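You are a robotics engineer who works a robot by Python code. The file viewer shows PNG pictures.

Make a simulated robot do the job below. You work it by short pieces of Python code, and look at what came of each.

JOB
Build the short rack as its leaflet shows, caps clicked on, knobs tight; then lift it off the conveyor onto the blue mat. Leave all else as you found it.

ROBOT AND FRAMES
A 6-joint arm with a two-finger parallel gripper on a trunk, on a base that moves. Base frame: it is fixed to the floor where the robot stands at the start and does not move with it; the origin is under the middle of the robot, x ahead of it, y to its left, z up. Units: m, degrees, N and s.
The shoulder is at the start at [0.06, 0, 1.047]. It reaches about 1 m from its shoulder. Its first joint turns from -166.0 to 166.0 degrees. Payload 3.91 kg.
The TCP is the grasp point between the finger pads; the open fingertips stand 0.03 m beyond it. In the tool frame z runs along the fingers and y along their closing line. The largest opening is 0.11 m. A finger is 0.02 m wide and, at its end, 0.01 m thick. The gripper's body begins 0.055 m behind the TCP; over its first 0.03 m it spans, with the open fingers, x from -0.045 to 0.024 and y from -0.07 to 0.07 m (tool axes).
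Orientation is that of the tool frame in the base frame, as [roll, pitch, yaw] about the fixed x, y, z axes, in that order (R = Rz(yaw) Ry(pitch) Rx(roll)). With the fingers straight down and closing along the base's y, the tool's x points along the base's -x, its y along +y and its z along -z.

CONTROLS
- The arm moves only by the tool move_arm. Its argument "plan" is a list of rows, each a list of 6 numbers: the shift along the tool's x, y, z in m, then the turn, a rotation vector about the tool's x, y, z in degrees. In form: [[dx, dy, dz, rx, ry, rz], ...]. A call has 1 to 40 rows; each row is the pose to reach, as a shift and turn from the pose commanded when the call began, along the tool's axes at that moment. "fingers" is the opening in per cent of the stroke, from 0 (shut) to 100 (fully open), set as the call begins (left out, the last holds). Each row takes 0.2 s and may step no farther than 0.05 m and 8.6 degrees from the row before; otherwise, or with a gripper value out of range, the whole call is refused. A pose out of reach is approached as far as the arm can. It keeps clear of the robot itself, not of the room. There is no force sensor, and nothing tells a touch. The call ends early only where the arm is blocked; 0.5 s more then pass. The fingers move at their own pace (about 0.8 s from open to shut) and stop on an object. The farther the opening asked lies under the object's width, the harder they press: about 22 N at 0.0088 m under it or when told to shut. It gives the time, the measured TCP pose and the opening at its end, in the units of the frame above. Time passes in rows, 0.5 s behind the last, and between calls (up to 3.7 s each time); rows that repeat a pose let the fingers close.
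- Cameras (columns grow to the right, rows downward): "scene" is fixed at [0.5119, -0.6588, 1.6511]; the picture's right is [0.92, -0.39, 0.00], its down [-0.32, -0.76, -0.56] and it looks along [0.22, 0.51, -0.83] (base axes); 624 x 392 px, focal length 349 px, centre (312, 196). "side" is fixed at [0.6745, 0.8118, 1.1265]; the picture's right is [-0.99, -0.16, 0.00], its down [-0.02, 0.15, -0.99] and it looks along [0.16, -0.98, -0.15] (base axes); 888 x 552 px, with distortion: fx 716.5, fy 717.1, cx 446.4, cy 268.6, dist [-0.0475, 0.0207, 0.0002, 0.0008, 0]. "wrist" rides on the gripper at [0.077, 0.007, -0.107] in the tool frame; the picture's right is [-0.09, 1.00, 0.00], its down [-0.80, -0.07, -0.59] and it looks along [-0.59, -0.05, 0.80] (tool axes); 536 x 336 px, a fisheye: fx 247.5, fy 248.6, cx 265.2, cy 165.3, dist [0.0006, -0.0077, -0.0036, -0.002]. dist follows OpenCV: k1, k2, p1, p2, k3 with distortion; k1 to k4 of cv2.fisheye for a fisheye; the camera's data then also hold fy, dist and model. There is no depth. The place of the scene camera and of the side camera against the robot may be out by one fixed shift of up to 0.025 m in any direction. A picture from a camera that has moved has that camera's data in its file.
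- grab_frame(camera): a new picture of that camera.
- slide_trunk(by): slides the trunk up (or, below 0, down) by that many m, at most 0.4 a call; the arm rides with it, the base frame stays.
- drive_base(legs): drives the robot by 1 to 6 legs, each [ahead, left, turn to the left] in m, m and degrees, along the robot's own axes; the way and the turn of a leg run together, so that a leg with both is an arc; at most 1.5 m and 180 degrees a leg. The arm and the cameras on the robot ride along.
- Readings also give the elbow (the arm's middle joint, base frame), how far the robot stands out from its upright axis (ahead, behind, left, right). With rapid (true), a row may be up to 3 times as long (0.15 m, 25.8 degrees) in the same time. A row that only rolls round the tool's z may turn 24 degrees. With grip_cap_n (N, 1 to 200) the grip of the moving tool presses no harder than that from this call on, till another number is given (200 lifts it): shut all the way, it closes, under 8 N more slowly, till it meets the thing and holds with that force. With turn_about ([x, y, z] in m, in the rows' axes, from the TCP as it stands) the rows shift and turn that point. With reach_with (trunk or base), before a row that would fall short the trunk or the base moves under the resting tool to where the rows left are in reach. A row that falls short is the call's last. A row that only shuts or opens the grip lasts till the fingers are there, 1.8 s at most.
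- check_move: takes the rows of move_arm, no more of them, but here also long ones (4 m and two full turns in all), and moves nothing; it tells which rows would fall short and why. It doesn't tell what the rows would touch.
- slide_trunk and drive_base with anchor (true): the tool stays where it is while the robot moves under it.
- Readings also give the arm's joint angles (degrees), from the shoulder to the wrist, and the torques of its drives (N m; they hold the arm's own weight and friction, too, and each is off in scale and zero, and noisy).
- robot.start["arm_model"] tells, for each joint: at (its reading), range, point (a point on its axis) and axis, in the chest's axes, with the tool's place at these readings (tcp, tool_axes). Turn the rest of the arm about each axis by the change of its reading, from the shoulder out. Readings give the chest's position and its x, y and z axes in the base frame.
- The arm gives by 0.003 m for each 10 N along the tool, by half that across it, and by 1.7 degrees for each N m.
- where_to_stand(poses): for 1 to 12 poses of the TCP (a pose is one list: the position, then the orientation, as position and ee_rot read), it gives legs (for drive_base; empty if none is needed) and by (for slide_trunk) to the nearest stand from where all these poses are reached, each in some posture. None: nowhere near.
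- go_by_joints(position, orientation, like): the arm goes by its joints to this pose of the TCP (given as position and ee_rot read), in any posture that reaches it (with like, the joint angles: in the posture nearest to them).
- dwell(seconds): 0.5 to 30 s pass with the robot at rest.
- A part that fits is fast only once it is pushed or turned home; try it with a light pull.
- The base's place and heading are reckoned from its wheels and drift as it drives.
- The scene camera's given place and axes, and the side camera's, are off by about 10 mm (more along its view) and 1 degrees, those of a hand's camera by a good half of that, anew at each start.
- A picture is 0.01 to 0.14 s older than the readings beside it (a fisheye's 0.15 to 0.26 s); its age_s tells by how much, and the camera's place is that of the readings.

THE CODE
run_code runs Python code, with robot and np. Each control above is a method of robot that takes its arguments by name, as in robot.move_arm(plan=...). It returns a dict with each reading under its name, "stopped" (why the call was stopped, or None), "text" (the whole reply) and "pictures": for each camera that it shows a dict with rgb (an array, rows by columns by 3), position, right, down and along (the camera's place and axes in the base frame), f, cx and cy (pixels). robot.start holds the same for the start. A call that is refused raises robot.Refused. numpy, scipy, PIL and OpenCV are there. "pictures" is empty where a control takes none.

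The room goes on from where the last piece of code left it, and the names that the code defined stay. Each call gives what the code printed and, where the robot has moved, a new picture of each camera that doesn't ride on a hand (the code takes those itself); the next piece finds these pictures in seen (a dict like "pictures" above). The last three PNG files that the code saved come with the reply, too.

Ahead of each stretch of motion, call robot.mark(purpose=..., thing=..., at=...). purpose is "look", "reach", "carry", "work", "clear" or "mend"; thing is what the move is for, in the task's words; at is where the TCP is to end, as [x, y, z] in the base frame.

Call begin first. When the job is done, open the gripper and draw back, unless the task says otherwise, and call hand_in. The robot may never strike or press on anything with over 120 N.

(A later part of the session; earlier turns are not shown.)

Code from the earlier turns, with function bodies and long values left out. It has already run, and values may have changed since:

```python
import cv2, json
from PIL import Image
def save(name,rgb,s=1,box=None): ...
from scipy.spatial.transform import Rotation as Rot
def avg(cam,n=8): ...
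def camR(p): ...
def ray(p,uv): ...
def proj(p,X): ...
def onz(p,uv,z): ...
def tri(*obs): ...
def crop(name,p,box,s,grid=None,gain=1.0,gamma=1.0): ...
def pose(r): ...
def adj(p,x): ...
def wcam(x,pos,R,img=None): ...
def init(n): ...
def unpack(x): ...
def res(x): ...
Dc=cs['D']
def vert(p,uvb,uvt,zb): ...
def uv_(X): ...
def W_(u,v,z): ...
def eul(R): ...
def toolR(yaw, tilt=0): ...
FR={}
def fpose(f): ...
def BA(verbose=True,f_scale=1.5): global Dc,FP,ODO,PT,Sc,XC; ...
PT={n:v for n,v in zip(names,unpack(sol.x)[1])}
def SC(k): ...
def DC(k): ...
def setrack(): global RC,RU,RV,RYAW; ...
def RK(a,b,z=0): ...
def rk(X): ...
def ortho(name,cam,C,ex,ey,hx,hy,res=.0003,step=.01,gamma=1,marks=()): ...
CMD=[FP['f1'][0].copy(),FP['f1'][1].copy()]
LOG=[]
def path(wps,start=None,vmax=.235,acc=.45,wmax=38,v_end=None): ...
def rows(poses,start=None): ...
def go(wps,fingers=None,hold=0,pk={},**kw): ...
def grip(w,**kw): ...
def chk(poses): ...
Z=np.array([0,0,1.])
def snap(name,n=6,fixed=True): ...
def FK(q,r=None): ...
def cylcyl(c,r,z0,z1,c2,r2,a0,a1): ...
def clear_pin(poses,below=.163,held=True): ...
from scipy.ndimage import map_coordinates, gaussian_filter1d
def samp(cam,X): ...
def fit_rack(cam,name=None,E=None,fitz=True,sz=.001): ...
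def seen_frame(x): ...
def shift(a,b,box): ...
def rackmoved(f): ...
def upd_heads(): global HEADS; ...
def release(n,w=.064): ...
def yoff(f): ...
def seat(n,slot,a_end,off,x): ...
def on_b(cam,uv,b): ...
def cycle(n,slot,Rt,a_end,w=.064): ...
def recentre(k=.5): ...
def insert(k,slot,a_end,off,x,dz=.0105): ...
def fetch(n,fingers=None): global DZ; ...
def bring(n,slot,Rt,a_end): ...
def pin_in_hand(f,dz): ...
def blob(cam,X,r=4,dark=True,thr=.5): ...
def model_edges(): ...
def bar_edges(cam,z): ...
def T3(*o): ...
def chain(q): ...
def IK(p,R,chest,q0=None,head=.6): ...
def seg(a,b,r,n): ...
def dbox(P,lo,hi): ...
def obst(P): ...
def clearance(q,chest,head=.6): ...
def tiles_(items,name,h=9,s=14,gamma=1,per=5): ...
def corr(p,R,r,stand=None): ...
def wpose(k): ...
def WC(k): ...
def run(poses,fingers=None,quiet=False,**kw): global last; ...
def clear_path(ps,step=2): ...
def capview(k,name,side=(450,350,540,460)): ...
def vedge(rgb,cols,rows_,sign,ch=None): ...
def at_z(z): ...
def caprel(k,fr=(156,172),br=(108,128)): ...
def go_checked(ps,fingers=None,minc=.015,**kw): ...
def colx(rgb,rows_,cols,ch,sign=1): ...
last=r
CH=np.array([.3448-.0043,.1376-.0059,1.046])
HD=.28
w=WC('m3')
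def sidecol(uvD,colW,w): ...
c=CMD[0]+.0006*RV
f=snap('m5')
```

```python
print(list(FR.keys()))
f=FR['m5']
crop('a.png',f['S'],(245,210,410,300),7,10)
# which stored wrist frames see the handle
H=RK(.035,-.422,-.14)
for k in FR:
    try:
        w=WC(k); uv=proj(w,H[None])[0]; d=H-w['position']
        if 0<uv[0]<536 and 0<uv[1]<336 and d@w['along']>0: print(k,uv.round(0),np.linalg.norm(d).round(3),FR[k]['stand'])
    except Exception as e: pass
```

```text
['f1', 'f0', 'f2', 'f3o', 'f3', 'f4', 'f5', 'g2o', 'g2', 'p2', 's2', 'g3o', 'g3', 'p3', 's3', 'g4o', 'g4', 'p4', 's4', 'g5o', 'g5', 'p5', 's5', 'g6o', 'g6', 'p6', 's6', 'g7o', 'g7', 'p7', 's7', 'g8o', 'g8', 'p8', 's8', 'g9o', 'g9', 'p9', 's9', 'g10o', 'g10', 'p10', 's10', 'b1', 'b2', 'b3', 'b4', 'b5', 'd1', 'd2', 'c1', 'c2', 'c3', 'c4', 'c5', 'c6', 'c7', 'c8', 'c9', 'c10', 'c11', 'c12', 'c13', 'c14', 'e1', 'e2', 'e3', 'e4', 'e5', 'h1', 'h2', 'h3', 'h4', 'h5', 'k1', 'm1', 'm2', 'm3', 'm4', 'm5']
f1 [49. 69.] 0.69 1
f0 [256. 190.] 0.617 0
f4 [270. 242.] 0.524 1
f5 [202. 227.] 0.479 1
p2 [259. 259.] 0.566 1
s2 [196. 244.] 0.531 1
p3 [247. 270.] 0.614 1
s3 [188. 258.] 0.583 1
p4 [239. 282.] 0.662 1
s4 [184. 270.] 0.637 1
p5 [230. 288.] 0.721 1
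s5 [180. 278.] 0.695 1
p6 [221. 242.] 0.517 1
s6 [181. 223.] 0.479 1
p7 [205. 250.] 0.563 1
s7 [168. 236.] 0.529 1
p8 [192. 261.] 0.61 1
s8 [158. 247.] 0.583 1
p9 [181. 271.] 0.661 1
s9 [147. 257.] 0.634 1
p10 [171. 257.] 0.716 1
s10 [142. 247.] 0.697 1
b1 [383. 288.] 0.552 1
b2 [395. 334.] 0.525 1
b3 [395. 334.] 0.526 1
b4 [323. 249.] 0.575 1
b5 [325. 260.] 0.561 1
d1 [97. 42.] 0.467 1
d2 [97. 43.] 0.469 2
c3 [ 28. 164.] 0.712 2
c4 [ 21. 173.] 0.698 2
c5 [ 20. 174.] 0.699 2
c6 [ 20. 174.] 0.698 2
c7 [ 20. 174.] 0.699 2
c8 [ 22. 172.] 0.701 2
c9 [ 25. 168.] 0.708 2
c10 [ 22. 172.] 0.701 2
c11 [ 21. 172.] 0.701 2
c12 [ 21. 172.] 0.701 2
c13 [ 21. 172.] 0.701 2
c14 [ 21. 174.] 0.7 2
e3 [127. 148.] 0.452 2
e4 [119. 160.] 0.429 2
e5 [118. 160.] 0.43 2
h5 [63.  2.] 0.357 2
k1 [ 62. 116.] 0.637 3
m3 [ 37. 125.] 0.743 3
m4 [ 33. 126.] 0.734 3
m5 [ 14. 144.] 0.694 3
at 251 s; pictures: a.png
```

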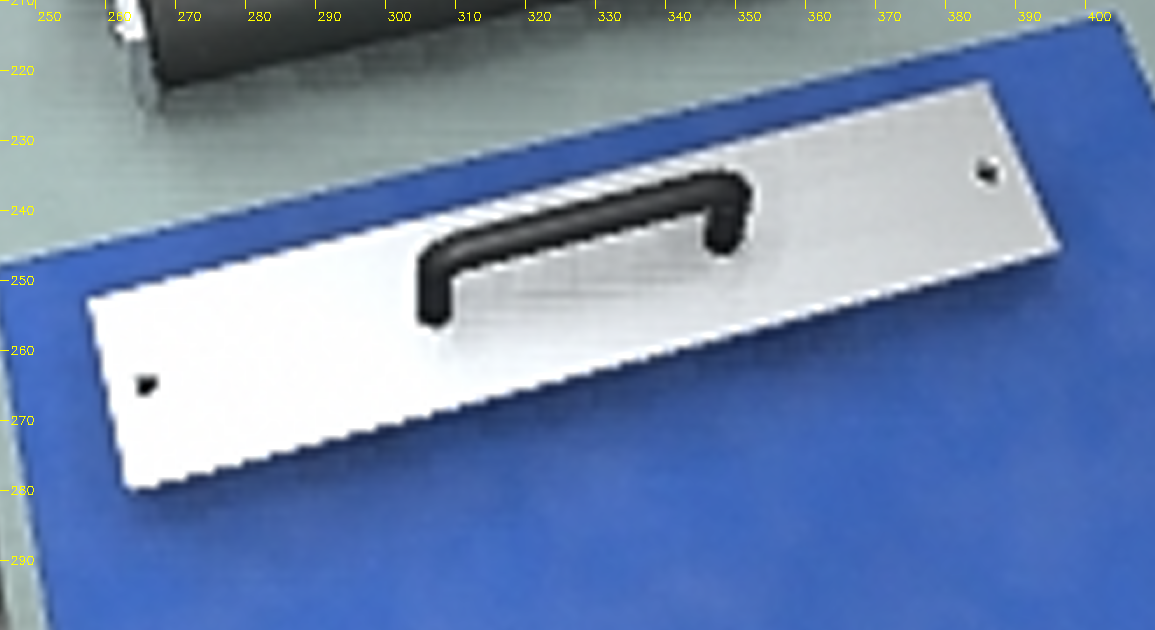

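```python
h1,h2=PT['platehole'],PT['platehole2']; PC=(h1+h2)/2; PU=(h2-h1)/np.linalg.norm(h2-h1); PU[2]=0; PV=np.cross(Z,PU)
PYAW=np.degrees(np.arctan2(PU[1],PU[0])); print(rk(PC),PYAW)
ims=[]
for cam in [SC('m5'),WC('f0'),WC('d1'),WC('e4')]:
    ims.append(ortho(None,cam,PC+Z*.02,PU,-Z,.12,.04,res=.00025)[0])
Image.fromarray(np.vstack(ims)).save('a.png')
```

```text
[ 0.0353 -0.422  -0.1712] -8.239456395845897
at 251 s; pictures: a.png
```

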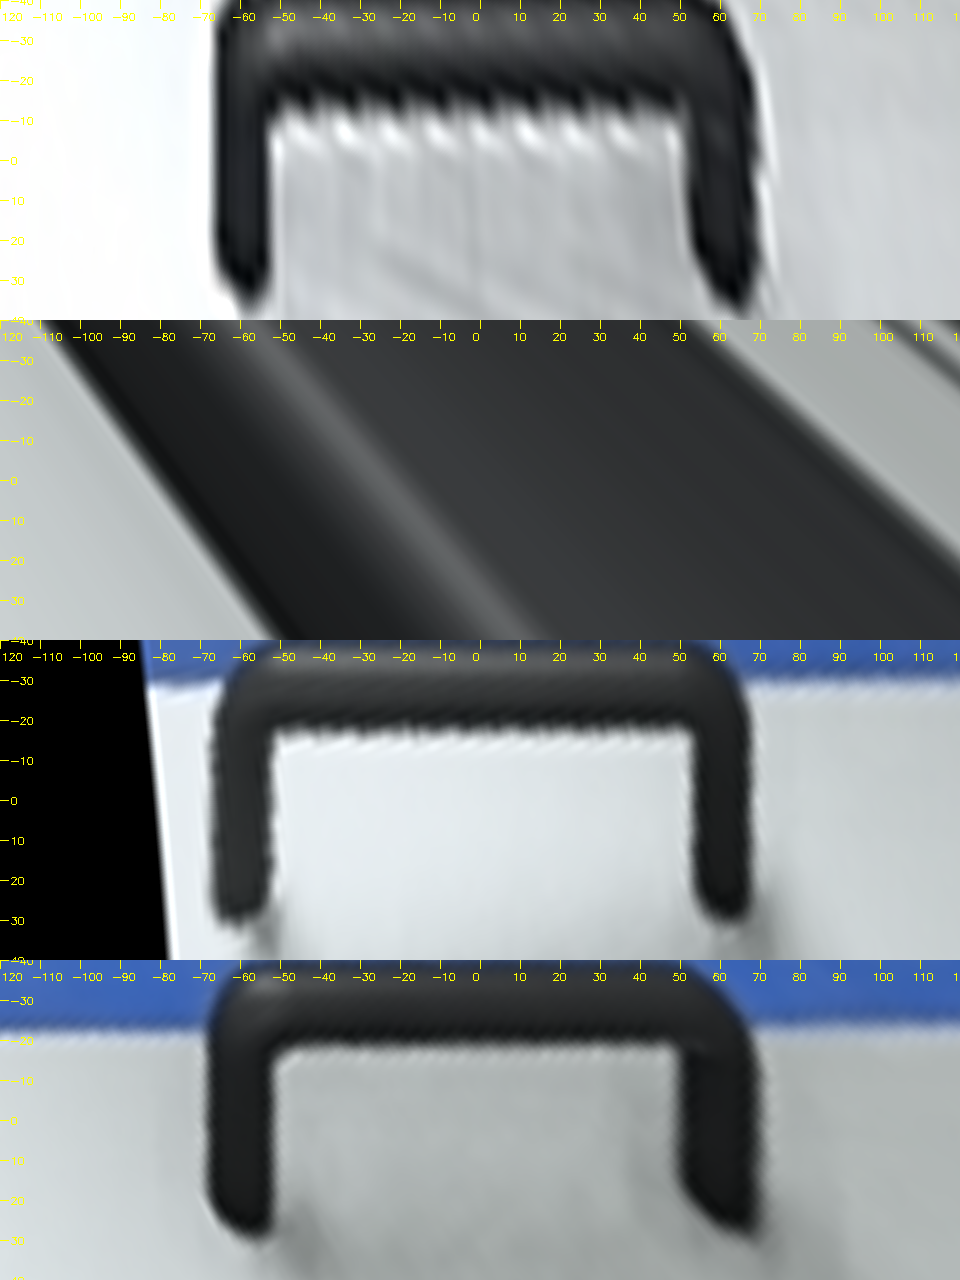

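```python
ims=[]
for cam in [SC('m5'),WC('d1'),WC('e4')]:
    ims.append(ortho(None,cam,PC+Z*.04,PU,-Z,.12,.05,res=.00025)[0])
Image.fromarray(np.vstack(ims)).save('a.png')
q=last['joint angles']
for nm,p,R in [('plate',PC+Z*.06,toolR(PYAW)),('rack-90',RK(0,0,.12),toolR(RYAW-90)),('rack+90',RK(0,0,.12),toolR(RYAW+90)),('mat',RK(.057,-.481,.05),toolR(RYAW))]:
    qq,e=IK(p,R,CH,q,HD); print(nm,np.round(qq,1),e, sorted(clearance(qq,CH,HD))[:2])
```

```text
plate [ 49.1  60.1   0.   73.6   0.   46.4 -40.6] 4.2813134871714464e-13 [(0.091, 'hand', 'conv'), (0.107, 'fore', 'rack')]
rack-90 [ -1.7  16.2   0.  103.6   0.1  60.2 101.2] 4.092682148617917e-08 [(0.144, 'hand', 'rack'), (0.148, 'cam', 'studs')]
rack+90 [ -1.7  16.2   0.  103.6   0.1  60.2 -78.8] 2.6078193589308844e-10 [(0.144, 'hand', 'rack'), (0.148, 'cam', 'studs')]
mat [ 52.   52.4   0.   57.3   0.   70.4 -42.5] 2.322809863426131e-08 [(0.197, 'hand', 'rack'), (0.202, 'upper', 'rack')]
at 251 s; pictures: a.png
```

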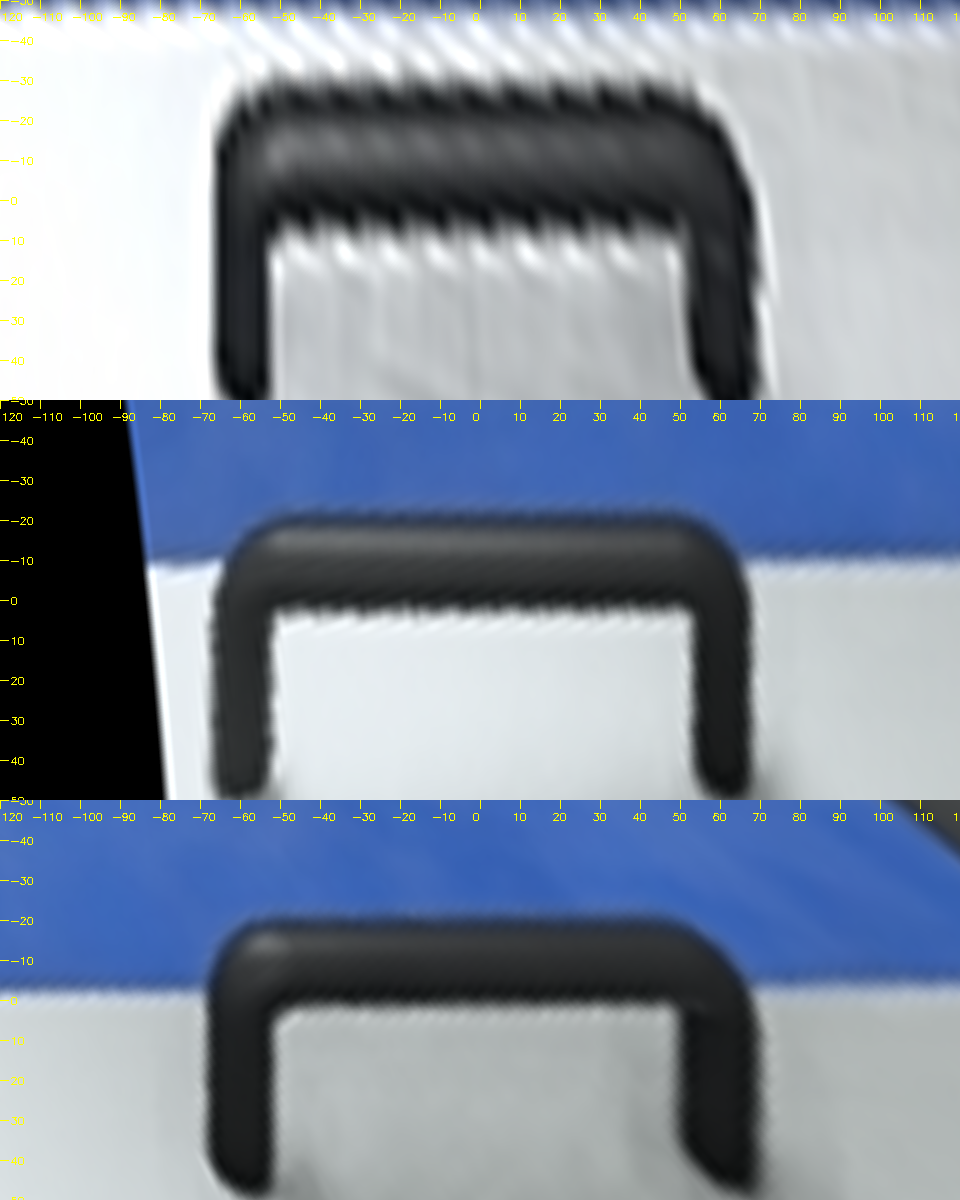

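```python
HB=PC+Z*.050   # handle bar centre
go([(CMD[0]-Z*.0035,None,0,.03)])
robot.mark(purpose='clear',thing='blue sleeve 2',at=RK(.005,.175,.15).tolist())
grip(.036)
robot.mark(purpose='reach',thing='top plate',at=HB.tolist())
Rp=toolR(PYAW)
c=CMD[0].copy()
ps=path([(c+Z*.10,None,.035,.15),(RK(.03,-.36,.16),Rp,.12),(HB+Z*.05,Rp,0,.15)])
print([rk(p).round(3) for p,R in ps])
print(len(ps),chk(ps),clear_path(ps))
```

```text
t 251.8 n 1 rk [0.0037 0.1754 0.0647] err mm [-1.3 -0.4  0.8] deg [ 0.1  -0.02 -0.1 ] gap 0.0182 q [-25.9, 26.7, 0.0, 100.5, 0.0, 52.7, 35.4] tq [-2.09, -23.03, -0.29, -7.01, -1.23, 0.0, 0.17] trunk 0.078
t 252.8 n 1 rk [0.0033 0.1749 0.0648] err mm [-1.8 -0.8  0.9] deg [-0.   0.  -0.1] gap 0.0364 q [-25.8, 26.6, 0.0, 100.5, 0.0, 52.7, 35.4] tq [-1.86, -22.47, -0.35, -6.89, -1.11, 0.06, 0.17] trunk 0.078
[array([0.005, 0.176, 0.077]), array([0.005, 0.176, 0.105]), array([0.005, 0.176, 0.135]), array([0.006, 0.161, 0.16 ]), array([0.007, 0.124, 0.164]), array([0.01 , 0.078, 0.163]), array([0.012, 0.031, 0.163]), array([ 0.014, -0.016,  0.162]), array([ 0.016, -0.063,  0.162]), array([ 0.018, -0.11 ,  0.162]), array([ 0.021, -0.157,  0.161]), array([ 0.023, -0.203,  0.161]), array([ 0.025, -0.25 ,  0.161]), array([ 0.027, -0.295,  0.153]), array([ 0.029, -0.326,  0.139]), array([ 0.03 , -0.35 ,  0.121]), array([ 0.031, -0.368,  0.097]), array([ 0.032, -0.382,  0.071]), array([ 0.033, -0.392,  0.042]), array([ 0.033, -0.399,  0.014]), array([ 0.034, -0.407, -0.015]), array([ 0.035, -0.415, -0.044]), array([ 0.035, -0.42 , -0.064]), array([ 0.035, -0.422, -0.071])]
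24 every row is in reach [(0.051, ('hand', 'studs')), (0.069, ('wrist', 'studs')), (0.101, ('hand', 'rack'))]
at 253 s; pictures: scene, side
```

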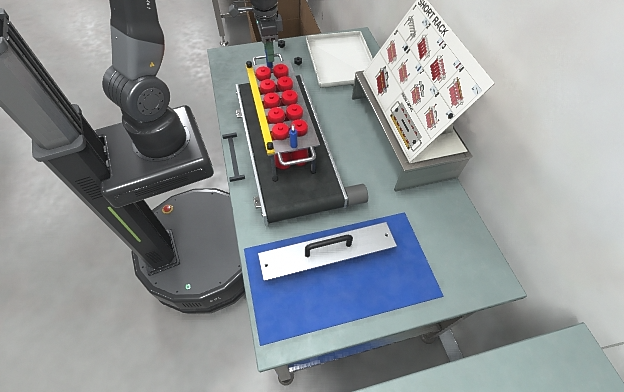

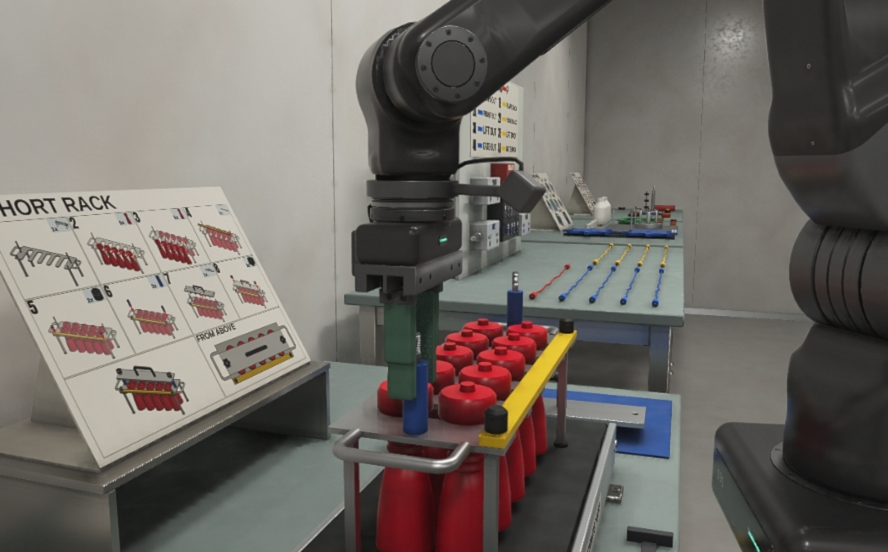

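```python
go_checked(ps,fingers=.042)
f=snap('t1'); w=WC('t1')
im=crop(None,f['W'],(0,0,536,336),2)
def mk(im,cam,P,s=2,box=(0,0),col=(0,255,0)):
    for q in proj(cam,np.array(P).reshape(-1,3)): cv2.drawMarker(im,(int((q[0]-box[0])*s),int((q[1]-box[1])*s)),col,0,9,1)
mk(im,w,[PC+PU*a+PV*b for a in np.arange(-.19,.191,.038) for b in(-.04,.04)]+[HB+PU*a for a in(-.05,-.025,0,.025,.05)]+[PC-PU*.06,PC+PU*.06,h1,h2])
Image.fromarray(im).save('a.png')
```

```text
24 every row is in reach [(0.051, ('hand', 'studs')), (0.069, ('wrist', 'studs')), (0.101, ('hand', 'rack'))]
t 258.4 n 24 rk [ 0.0327 -0.4224 -0.0739] err mm [-2.7 -0.  -2.7] deg [ 0.47 -0.27  0.  ] gap 0.0422 q [49.3, 55.9, 0.0, 74.4, 0.6, 49.8, -41.1] tq [-1.97, -37.0, -0.62, -6.36, -1.17, -0.04, 0.2] trunk 0.078
at 258 s; pictures: scene, side, a.png
```

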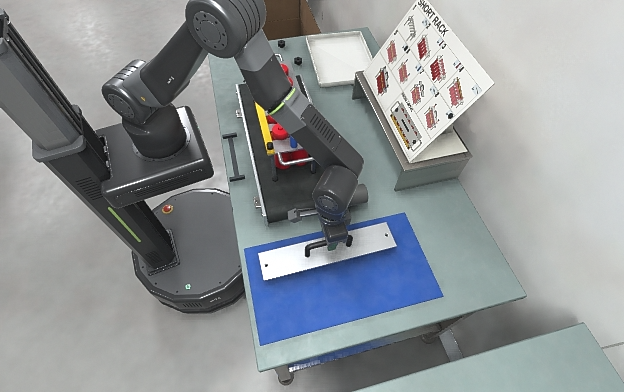

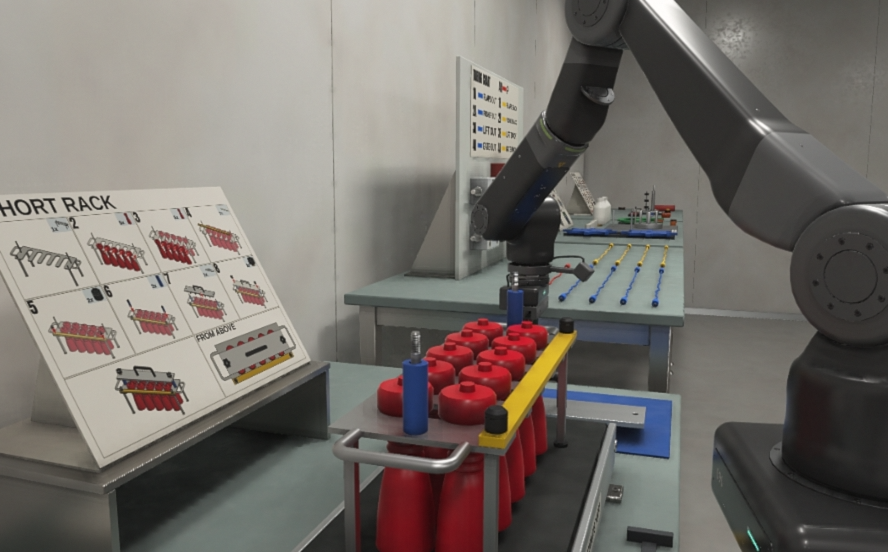

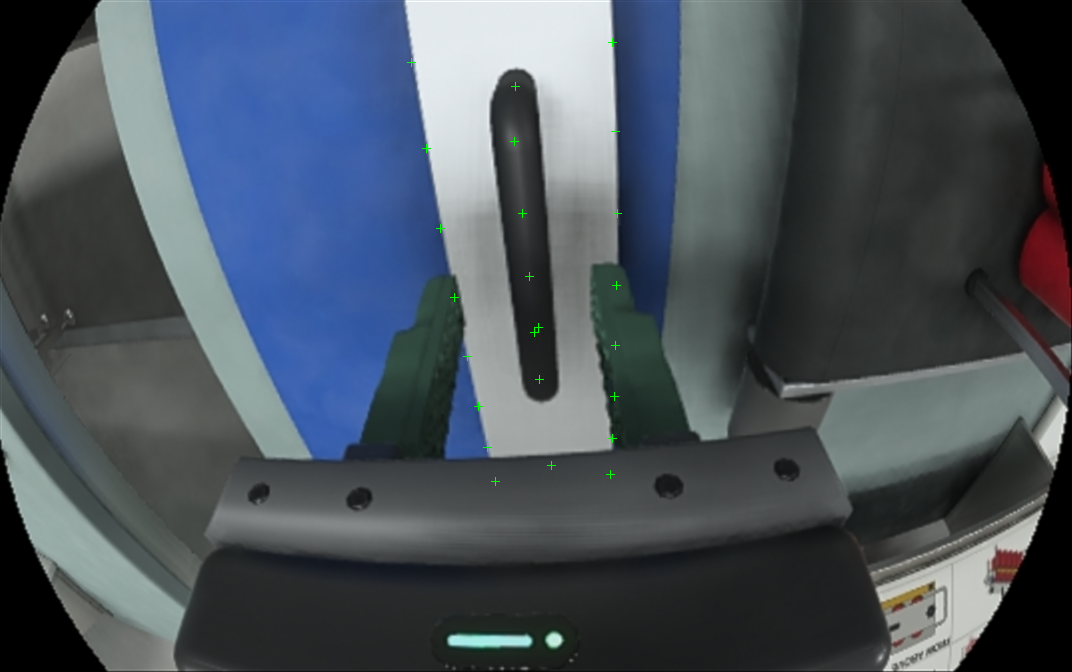

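```python
def edges_line(cam,C,ex,ey,xs,y0,sign,span=.005):
    # sub-pixel edge along ey near y0 for each x; sign=+1: brightness rises with y
    t=np.arange(-span,span,.0001); P=C+xs[:,None,None]*ex+(y0+t)[None,:,None]*ey
    v,uv=samp(cam,P); g=v[...,0].astype(float); d=sign*gaussian_filter1d(g,4,axis=1,order=1); d[:,:8]=0; d[:,-8:]=0
    j=d.argmax(1); return y0+t[j],d.max(1)
xs=np.linspace(-.08,.025,22)
for y0,s in[(-.04,1),(.04,-1)]:
    y,d=edges_line(w,PC,PU,PV,xs,y0,s); k=np.polyfit(xs,y,1); print((y*1e3).round(1),np.degrees(k[0]),k[1])
xs=np.linspace(-.045,.045,19)
for y0,s in[(-.007,-1),(.007,1)]:
    y,d=edges_line(w,HB,PU,PV,xs,y0,s); k=np.polyfit(xs,y,1); print((y*1e3).round(1),np.degrees(k[0]),k[1])
a=ortho(None,w,HB,PU,-PV,.1,.03,res=.0002)[0]; b=ortho(None,w,PC,PU,-PV,.1,.05,res=.0002)[0]
Image.fromarray(np.vstack([a,b])).save('a.png')
print(rk(w['position']), (w['position']-HB)@np.array([PU,PV,Z]).T)
```

```text
[-39.6 -39.2 -39.5 -39.5 -39.5 -39.4 -39.4 -39.4 -39.4 -39.4 -39.4 -39.4
 -39.3 -39.3 -39.5 -39.9 -39.9 -39.8 -39.8 -39.8 -39.8 -37.5] 0.06017512698718584 -0.03941202710333143
[40.1 40.1 40.1 40.2 39.9 40.  40.  39.9 40.  40.2 40.2 40.1 40.  40.
 40.  40.  40.  40.  40.  40.  40.  40.1] -0.03429335193892878 0.0400244494635799
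[-7.4 -7.3 -7.4 -7.5 -7.3 -7.3 -7.6 -7.5 -7.6 -7.6 -7.3 -7.6 -7.4 -7.7
 -7.5 -7.6 -7.3 -7.7 -7.4] -0.10051891142646151 -0.007473684210526307
[8.1 8.1 8.2 7.9 8.2 8.  7.8 8.1 8.1 7.9 8.2 8.  7.7 7.8 8.  7.8 7.6 7.7
 8. ] -0.22315198336674044 0.007957894736842122
[-0.056  -0.4162  0.0325] [-0.0913  0.0073  0.1536]
at 258 s; pictures: a.png
```

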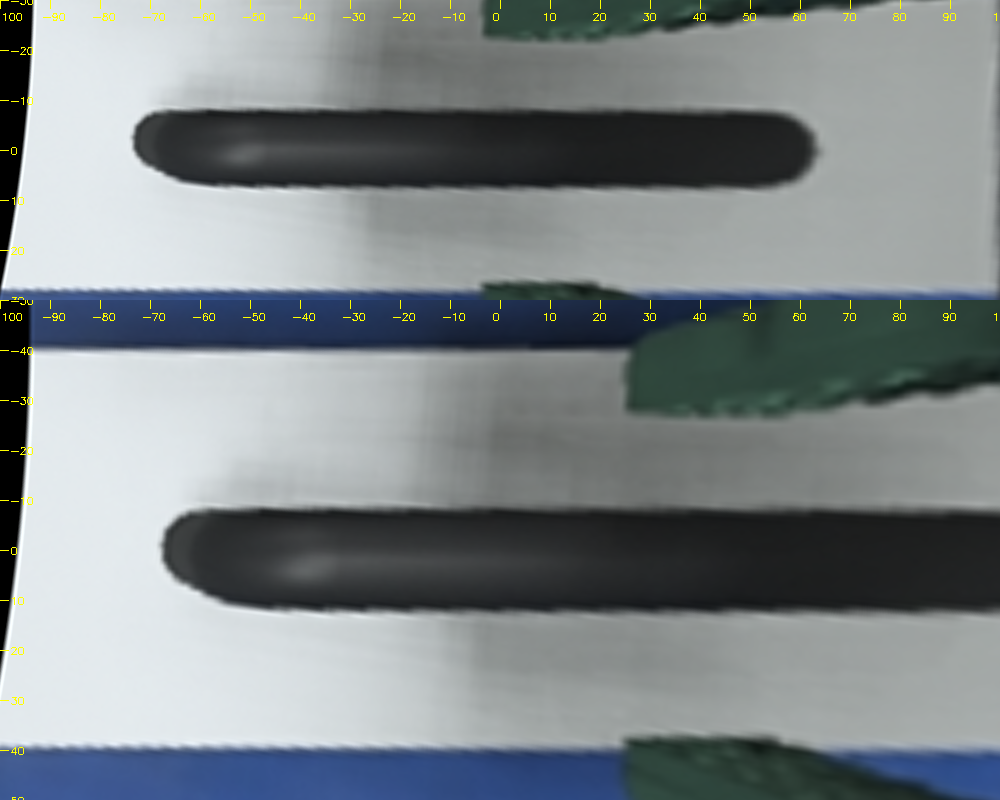

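```python
e=LOG[-1][3]; er=LOG[-1][4]
Rg=Rot.from_rotvec(-.5*er,degrees=True).as_matrix()@Rp
tg=HB+PV*.0002-np.array([e[0],e[1],0])*.8+Z*.001
go([(tg,Rg,0,.1)])
f0_=snap('t2o')
grip(0)
f=snap('t2'); w=WC('t2')
im=crop(None,f['W'],(0,0,536,336),2)
mk(im,w,[PC+PU*a+PV*b for a in np.arange(-.19,.191,.038) for b in(-.04,.04)]+[HB+PU*a for a in(-.05,-.025,0,.025,.05)]+[PC-PU*.06,PC+PU*.06])
Image.fromarray(im).save('a.png')
xs=np.linspace(-.08,-.01,15)
for y0,s in[(-.04,1),(.04,-1)]:
    y,d=edges_line(w,PC,PU,PV,xs,y0,s); k=np.polyfit(xs,y,1); print((y*1e3).round(1),np.degrees(k[0]),k[1])
p,R=wpose('t2'); print((p-HB)@np.array([PU,PV,Z]).T, Rot.from_matrix(R@Rp.T).as_rotvec(degrees=True))
ortho('b.png',w,PC,PU,-PV,.1,.05,res=.0002);
```

```text
t 259.7 n 4 rk [ 0.0343 -0.4228 -0.1229] err mm [-3.3 -0.8 -2.7] deg [ 0.23 -0.13 -0.1 ] gap 0.0422 q [49.0, 61.0, 0.0, 73.9, 0.0, 45.0, -40.4] tq [-2.49, -37.32, -0.48, -5.37, -0.99, -0.03, 0.17] trunk 0.078
t 260.6 n 1 rk [ 0.0343 -0.4222 -0.1233] err mm [-3.2 -0.3 -3.1] deg [ 0.35 -0.05 -0.1 ] gap 0.0153 q [49.0, 61.0, 0.0, 73.9, -0.1, 45.1, -40.3] tq [-1.26, -38.45, -0.39, -7.1, -1.51, -0.37, 0.16] trunk 0.078
[-39.6 -39.6 -39.5 -39.6 -39.5 -39.7 -39.8 -39.6 -39.7 -39.6 -39.8 -39.8
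 -39.8 -39.9 -40.1] -0.3355895657194845 -0.039970238095238066
[39.8 39.8 39.8 39.7 39.7 39.7 39.6 39.6 39.7 39.6 39.6 39.8 39.9 40.
 39.6] 0.012277667038518325 0.03973630952380952
[-0.0005 -0.     -0.0017] [ 0.1018  0.125  -0.056 ]
at 261 s; pictures: scene, side, a.png, b.png
```

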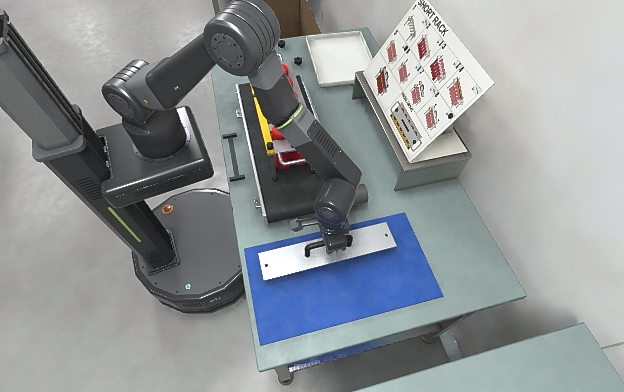

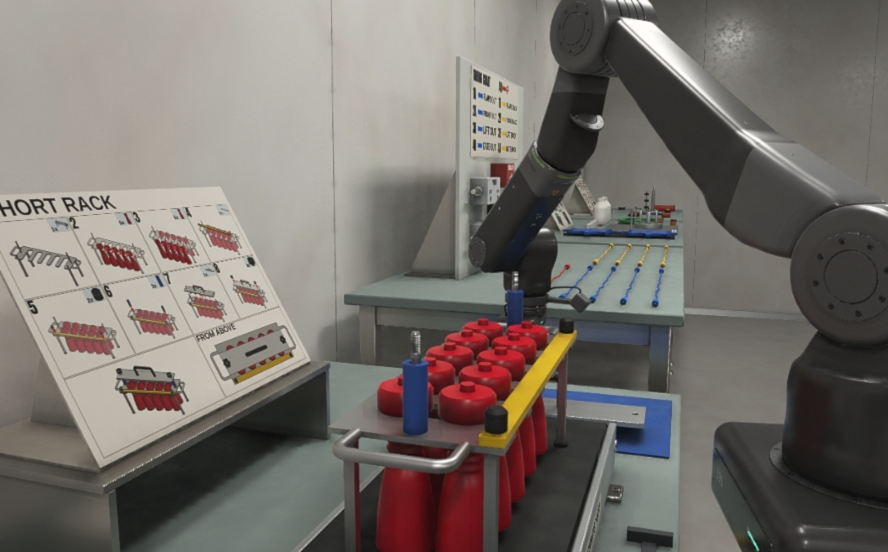

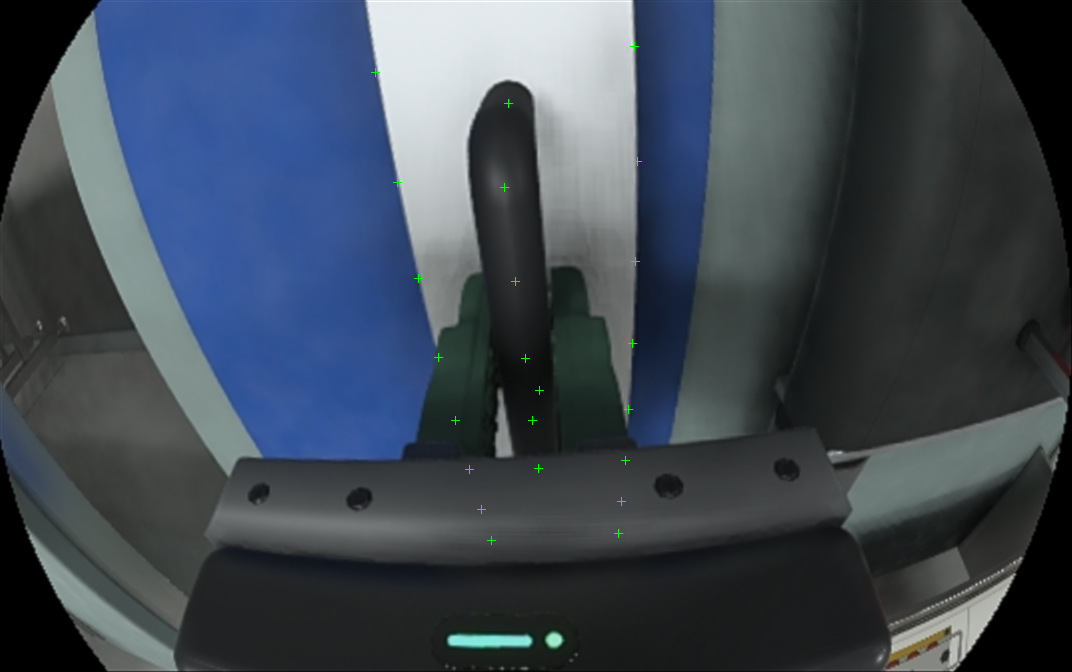

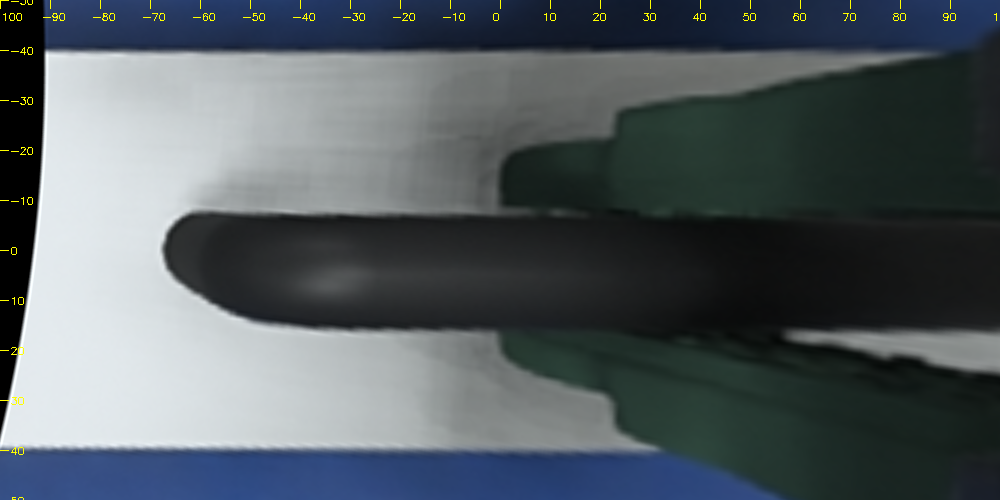

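```python
pg,Rgr=wpose('t2')
PL_T=(Rgr.T@(PC-pg), Rgr.T@np.array([PU,PV,Z]).T)   # plate top centre and axes in the tool frame
Rplate=np.array([RV,-RU,Z]).T
Rt=Rplate@PL_T[1].T
def tcp_for(pc): return pc-Rt@PL_T[0]
hov=tcp_for(RK(-.0004,0,.0795+.006+.011)); print(rk(hov))
robot.mark(purpose='carry',thing='top plate',at=tcp_for(RK(0,0,.062)).tolist())
c=CMD[0].copy(); top=c.copy(); top[2]=RC[2]+.19
ps=path([(c+Z*.02,None,0,.07),(top,Rp,.10,.2),(hov+Z*.04,Rt,.035,.2),(hov,Rt,0,.08)],acc=.35)
# lowest peg height wherever the plate is over the rack
worst=9
for p,R in ps:
    pts=np.array([p+R@(PL_T[0]+PL_T[1]@np.array([a,b,-.032])) for a in np.linspace(-.19,.19,20) for b in(-.04,0,.04)])
    k=np.array([rk(x) for x in pts]); m=(abs(k[:,1])<.25)&(abs(k[:,0])<.09)
    print(rk(p).round(3), k[m,2].min().round(3) if m.any() else None, k[:,0].min().round(3),k[:,0].max().round(3))
print(len(ps),chk(ps),clear_path(ps))
```

```text
[-0.0004 -0.0005  0.1448]
[ 0.037 -0.421 -0.11 ] None -0.153 0.229
[ 0.037 -0.421 -0.096] None -0.153 0.229
[ 0.037 -0.421 -0.072] None -0.153 0.229
[ 0.037 -0.421 -0.035] None -0.153 0.229
[ 0.037 -0.421  0.004] None -0.153 0.229
[ 0.037 -0.421  0.043] None -0.153 0.229
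[ 0.037 -0.421  0.082] None -0.153 0.229
[ 0.037 -0.419  0.121] None -0.153 0.229
[ 0.036 -0.404  0.156] None -0.154 0.227
[ 0.034 -0.383  0.175] None -0.158 0.227
[ 0.032 -0.366  0.183] None -0.161 0.227
[ 0.03  -0.343  0.188] None -0.162 0.224
[ 0.028 -0.315  0.189] None -0.162 0.219
[ 0.025 -0.285  0.188] 0.108 -0.159 0.21
[ 0.023 -0.255  0.188] 0.108 -0.154 0.2
[ 0.02  -0.226  0.188] 0.107 -0.147 0.188
[ 0.017 -0.196  0.187] 0.107 -0.138 0.173
[ 0.014 -0.166  0.187] 0.106 -0.127 0.156
[ 0.012 -0.136  0.187] 0.106 -0.114 0.138
[ 0.009 -0.106  0.186] 0.106 -0.1 0.119
[ 0.006 -0.076  0.186] 0.105 -0.084 0.098
[ 0.004 -0.047  0.185] 0.105 -0.068 0.076
[ 0.002 -0.027  0.185] 0.104 -0.053 0.057
[ 0.002 -0.022  0.183] 0.103 -0.041 0.044
[ 0.001 -0.011  0.178] 0.098 -0.039 0.041
[-0.    -0.003  0.165] 0.085 -0.04 0.04
[-0.    -0.001  0.151] 0.071 -0.04 0.04
[-0.    -0.     0.145] 0.065 -0.04 0.04
28 every row is in reach [(0.091, ('hand', 'conv')), (0.106, ('fore', 'rack')), (0.116, ('hand', 'motor'))]
at 261 s; pictures: scene, side
```

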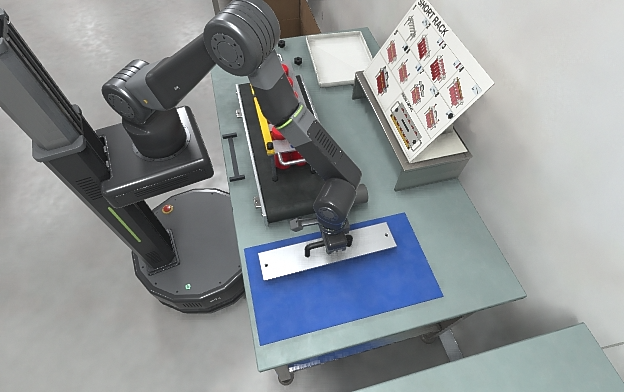

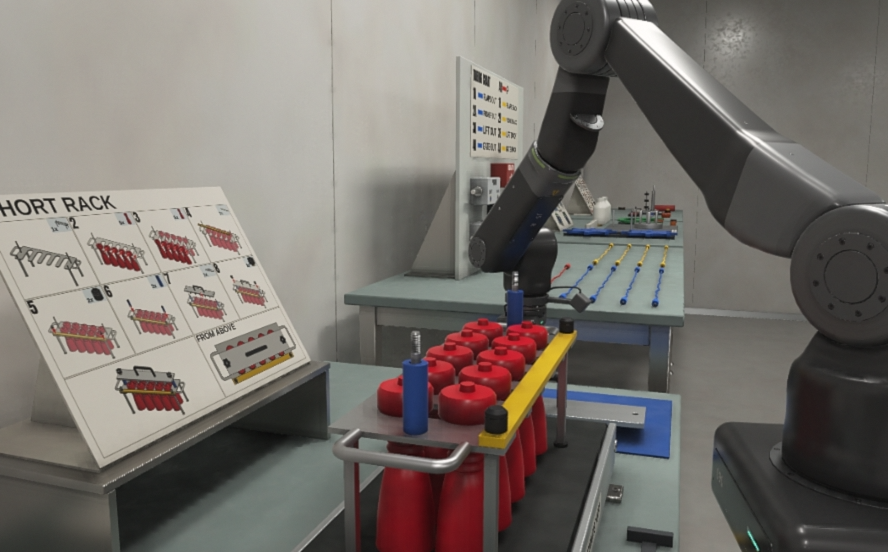

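```python
top[2]=RC[2]+.20
ps=path([(c+Z*.02,None,0,.07),(top,Rp,.10,.2),(hov+Z*.045,Rt,.035,.2),(hov,Rt,0,.08)],acc=.35)
go_checked(ps)
f=snap('t3'); w=WC('t3')
im=crop(None,f['W'],(0,0,536,336),2)
Image.fromarray(im).save('a.png')
crop('b.png',f['D'],(340,230,590,420),4,20)
```

```text
28 every row is in reach [(0.091, ('hand', 'conv')), (0.106, ('fore', 'rack')), (0.116, ('hand', 'motor'))]
t 267.2 n 28 rk [-0.0024 -0.0023  0.1436] err mm [-2.3 -1.5 -1.2] deg [ 0.24 -0.02 -0.14] gap 0.0153 q [-1.6, 13.9, 0.0, 101.8, 0.1, 64.3, -78.7] tq [-1.66, -20.18, -0.59, -11.78, -1.78, 0.0, 0.13] trunk 0.078
at 267 s; pictures: scene, side, a.png, b.png
```

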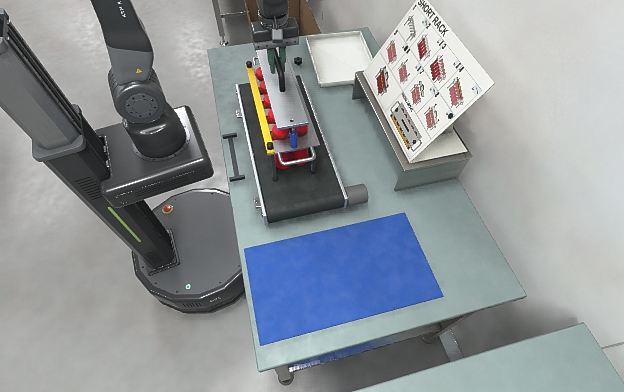

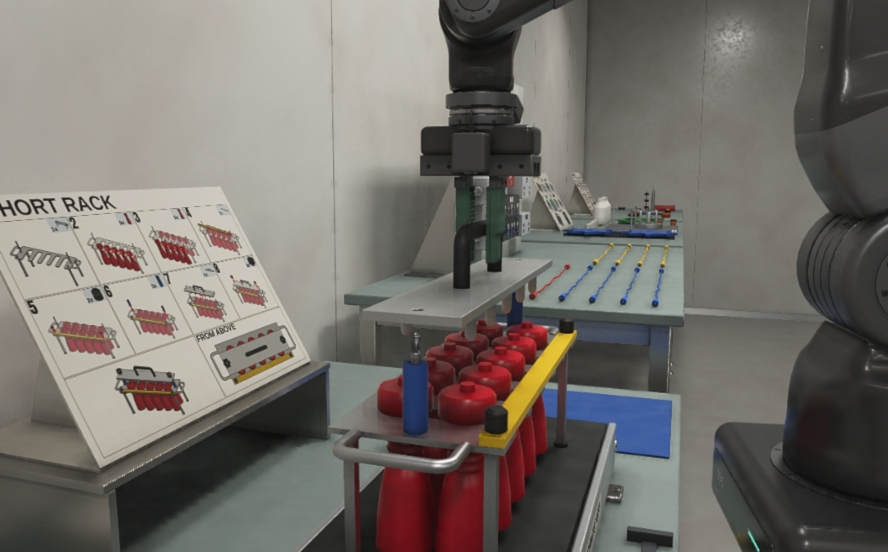

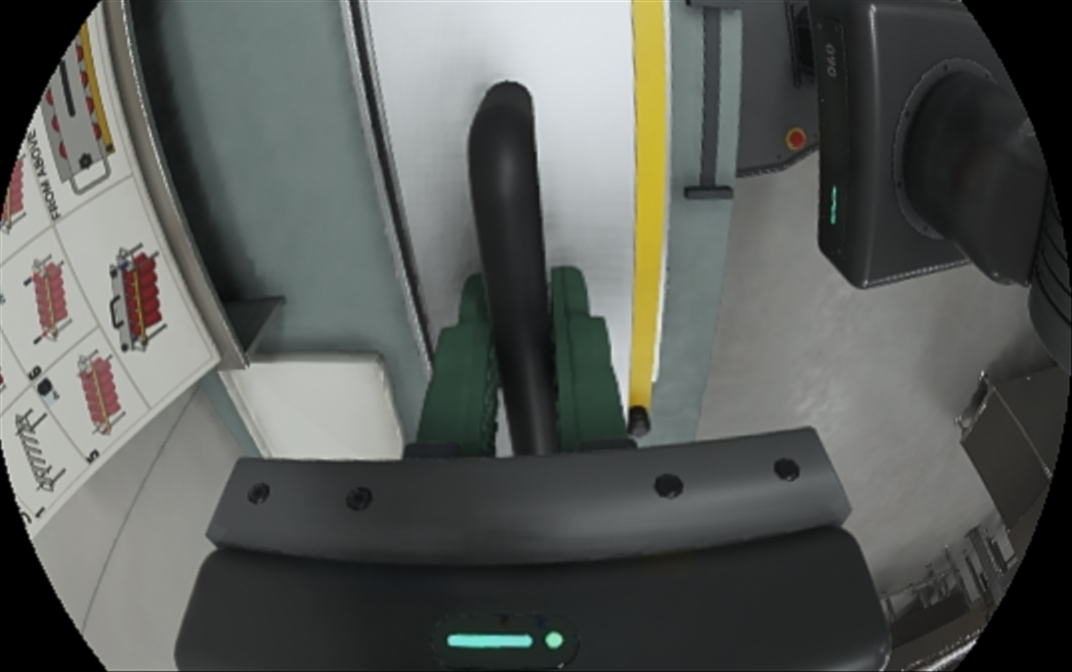

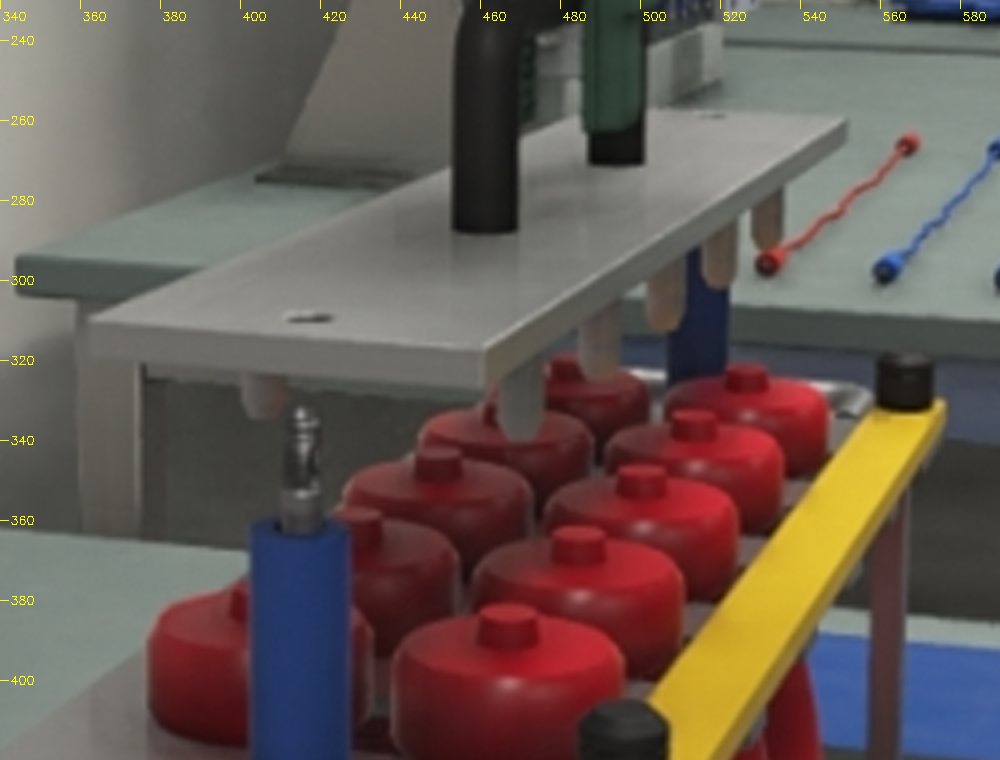

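```python
p3,R3=wpose('t3')
def plpt(p,R,a,b,z=0): return p+R@(PL_T[0]+PL_T[1]@np.array([a,b,z]))
D=DC('t3'); S=SC('t3')
feat={'hL':(.175,0,0),'hR':(-.175,0,0),'cLb':(.19,-.04,0),'cLf':(.19,.04,0),'cRf':(-.19,.04,0),'cRb':(-.19,-.04,0)}
items=[]
for k,v in feat.items():
    X=plpt(p3,R3,*v); print(k,rk(X),proj(D,X[None])[0],proj(S,X[None])[0])
    items.append(('D'+k,D,proj(D,X[None])[0]))
Dp=DC('m5'); Sp=SC('m5')
for nm,b in(('sL',.175),('sR',-.175)):
    X=RK(0,b,.0795); items.append(('D'+nm,DC('t1'),proj(D,X[None])[0]))
X=RK(0,-.175,.07); items.append(('DsR',Dp,proj(D,X[None])[0]))
tiles_(items,'a.png',h=10,s=14,per=5)
items=[]
for k in['hR','cRf','cRb','cLb']:
    X=plpt(p3,R3,*feat[k]); items.append(('S'+k,S,proj(S,X[None])[0]))
items.append(('SsR',Sp,proj(S,RK(0,-.175,.0795)[None])[0]))
items.append(('SslR',S,proj(S,RK(0,-.175,.056)[None])[0]))
tiles_(items,'b.png',h=8,s=18,per=3)
```

```text
hL [-0.0016  0.1728  0.0963] [417.2962 310.379 ] [266.2054  38.6068]
hR [-0.0029 -0.1771  0.0949] [517.4089 259.0825] [291.5094 120.9545]
cLb [0.0384 0.1877 0.0964] [361.9621 310.5161] [278.2681  33.9432]
cLf [-0.0416  0.188   0.0964] [460.9457 317.5725] [252.2161  37.4866]
cRf [-0.043  -0.192   0.0948] [551.7644 259.0822] [276.924  128.0513]
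cRb [ 0.037  -0.1923  0.0949] [489.1835 256.4073] [308.5237 122.4939]
at 267 s; pictures: a.png, b.png
```

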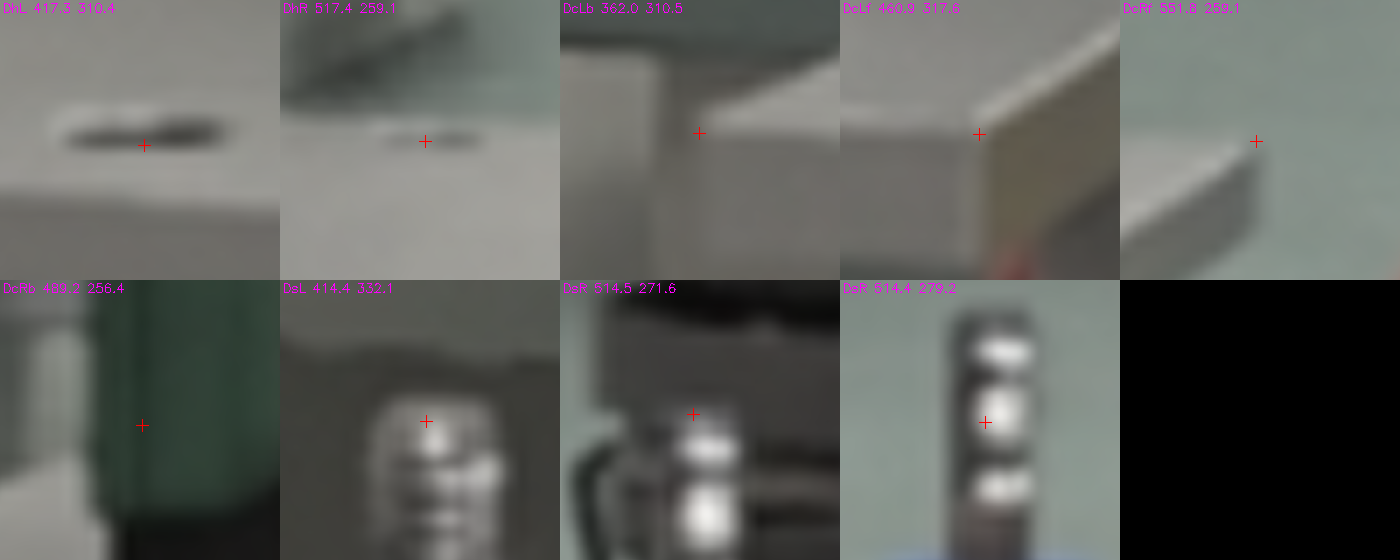

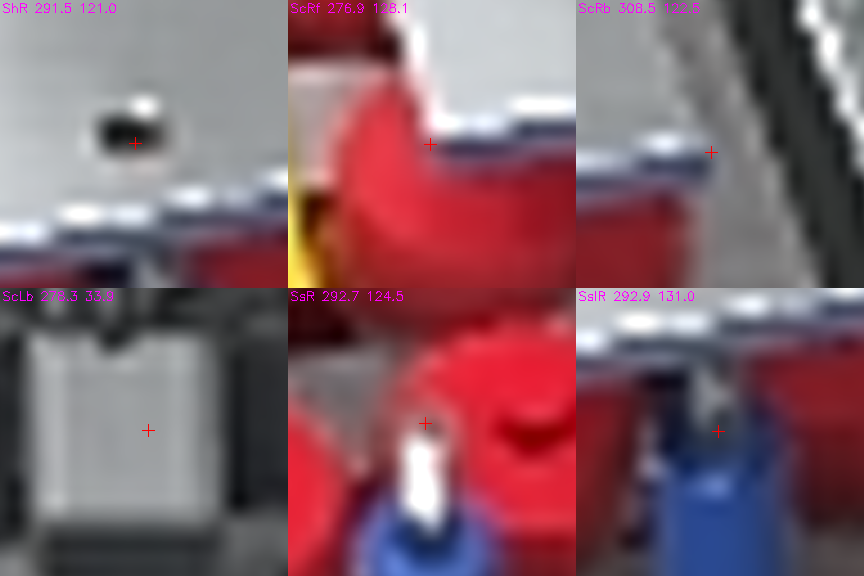

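```python
im=crop(None,f['W'],(296,170,346,226),16)
cc=RK(-.0655,.175,0)
for z,col in((.028,(0,255,0)),(.006,(255,0,255))):
    mk(im,w,[cc+Z*z+.0085*(np.cos(t)*RU+np.sin(t)*RV) for t in np.linspace(0,2*np.pi,16)],16,(296,170),col)
Image.fromarray(im).save('a.png')
xs=np.linspace(-.07,.12,20)
# yellow bar's outer edge (blue channel rises outward)
def edges_ch(cam,C,ex,ey,xs,y0,sign,ch,span=.004):
    t=np.arange(-span,span,.0001); P=C+xs[:,None,None]*ex+(y0+t)[None,:,None]*ey
    v,uv=samp(cam,P); g=(v*np.array(ch)).sum(-1); d=sign*gaussian_filter1d(g,4,axis=1,order=1); d[:,:8]=0; d[:,-8:]=0
    return y0+t[d.argmax(1)]
y=edges_ch(w,RK(0,0,.006),RV,RU,xs,-.075,-1,(-1,0,1)); print((y*1e3).round(1),np.polyfit(xs,y,1))
# plate in hand now against at the grasp
PCn=plpt(p3,R3,0,0); Ax=R3@PL_T[1]
xs=np.linspace(-.08,-.01,15)
y,d=edges_line(w,PCn,Ax[:,0],Ax[:,1],xs,-.04,1); print((y*1e3).round(1),np.polyfit(xs,y,1))
y=edges_ch(w,PCn,Ax[:,0],Ax[:,1],xs,.04,-1,(0,0,1)); print((y*1e3).round(1),np.polyfit(xs,y,1))
ortho('b.png',w,PCn,Ax[:,0],-Ax[:,1],.1,.05,res=.0002);
print(shift(FR['t2']['W'],f['W'],(228,34,275,110)))
ims=[]
for k in ['m1','m3','m4','e5','t3']:
    ims.append(ortho(None,WC(k),cc+Z*.028,RU,-RV,.02,.02,res=.00015,step=.005,marks=[(0,0,.0085)],gamma=.6)[0])
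Image.fromarray(np.hstack(ims)).save('c.png')
```

```text
[-75.  -74.9 -74.9 -74.9 -74.9 -74.8 -75.  -75.  -74.5 -74.8 -74.9 -74.7
 -74.6 -74.4 -74.5 -74.2 -74.3 -75.  -74.4 -74.1] [ 0.0036 -0.0748]
[-41.7 -41.8 -41.8 -41.7 -41.8 -41.6 -39.6 -39.4 -41.8 -39.4 -41.7 -39.5
 -39.6 -39.9 -40.1] [ 0.0321 -0.0393]
[39.3 39.2 39.2 39.3 39.  39.2 39.3 38.9 39.1 39.3 39.  38.9 39.1 39.3
 38.9] [-0.0031  0.039 ]
[-0.65  0.05  0.94]
at 267 s; pictures: a.png, b.png, c.png
```

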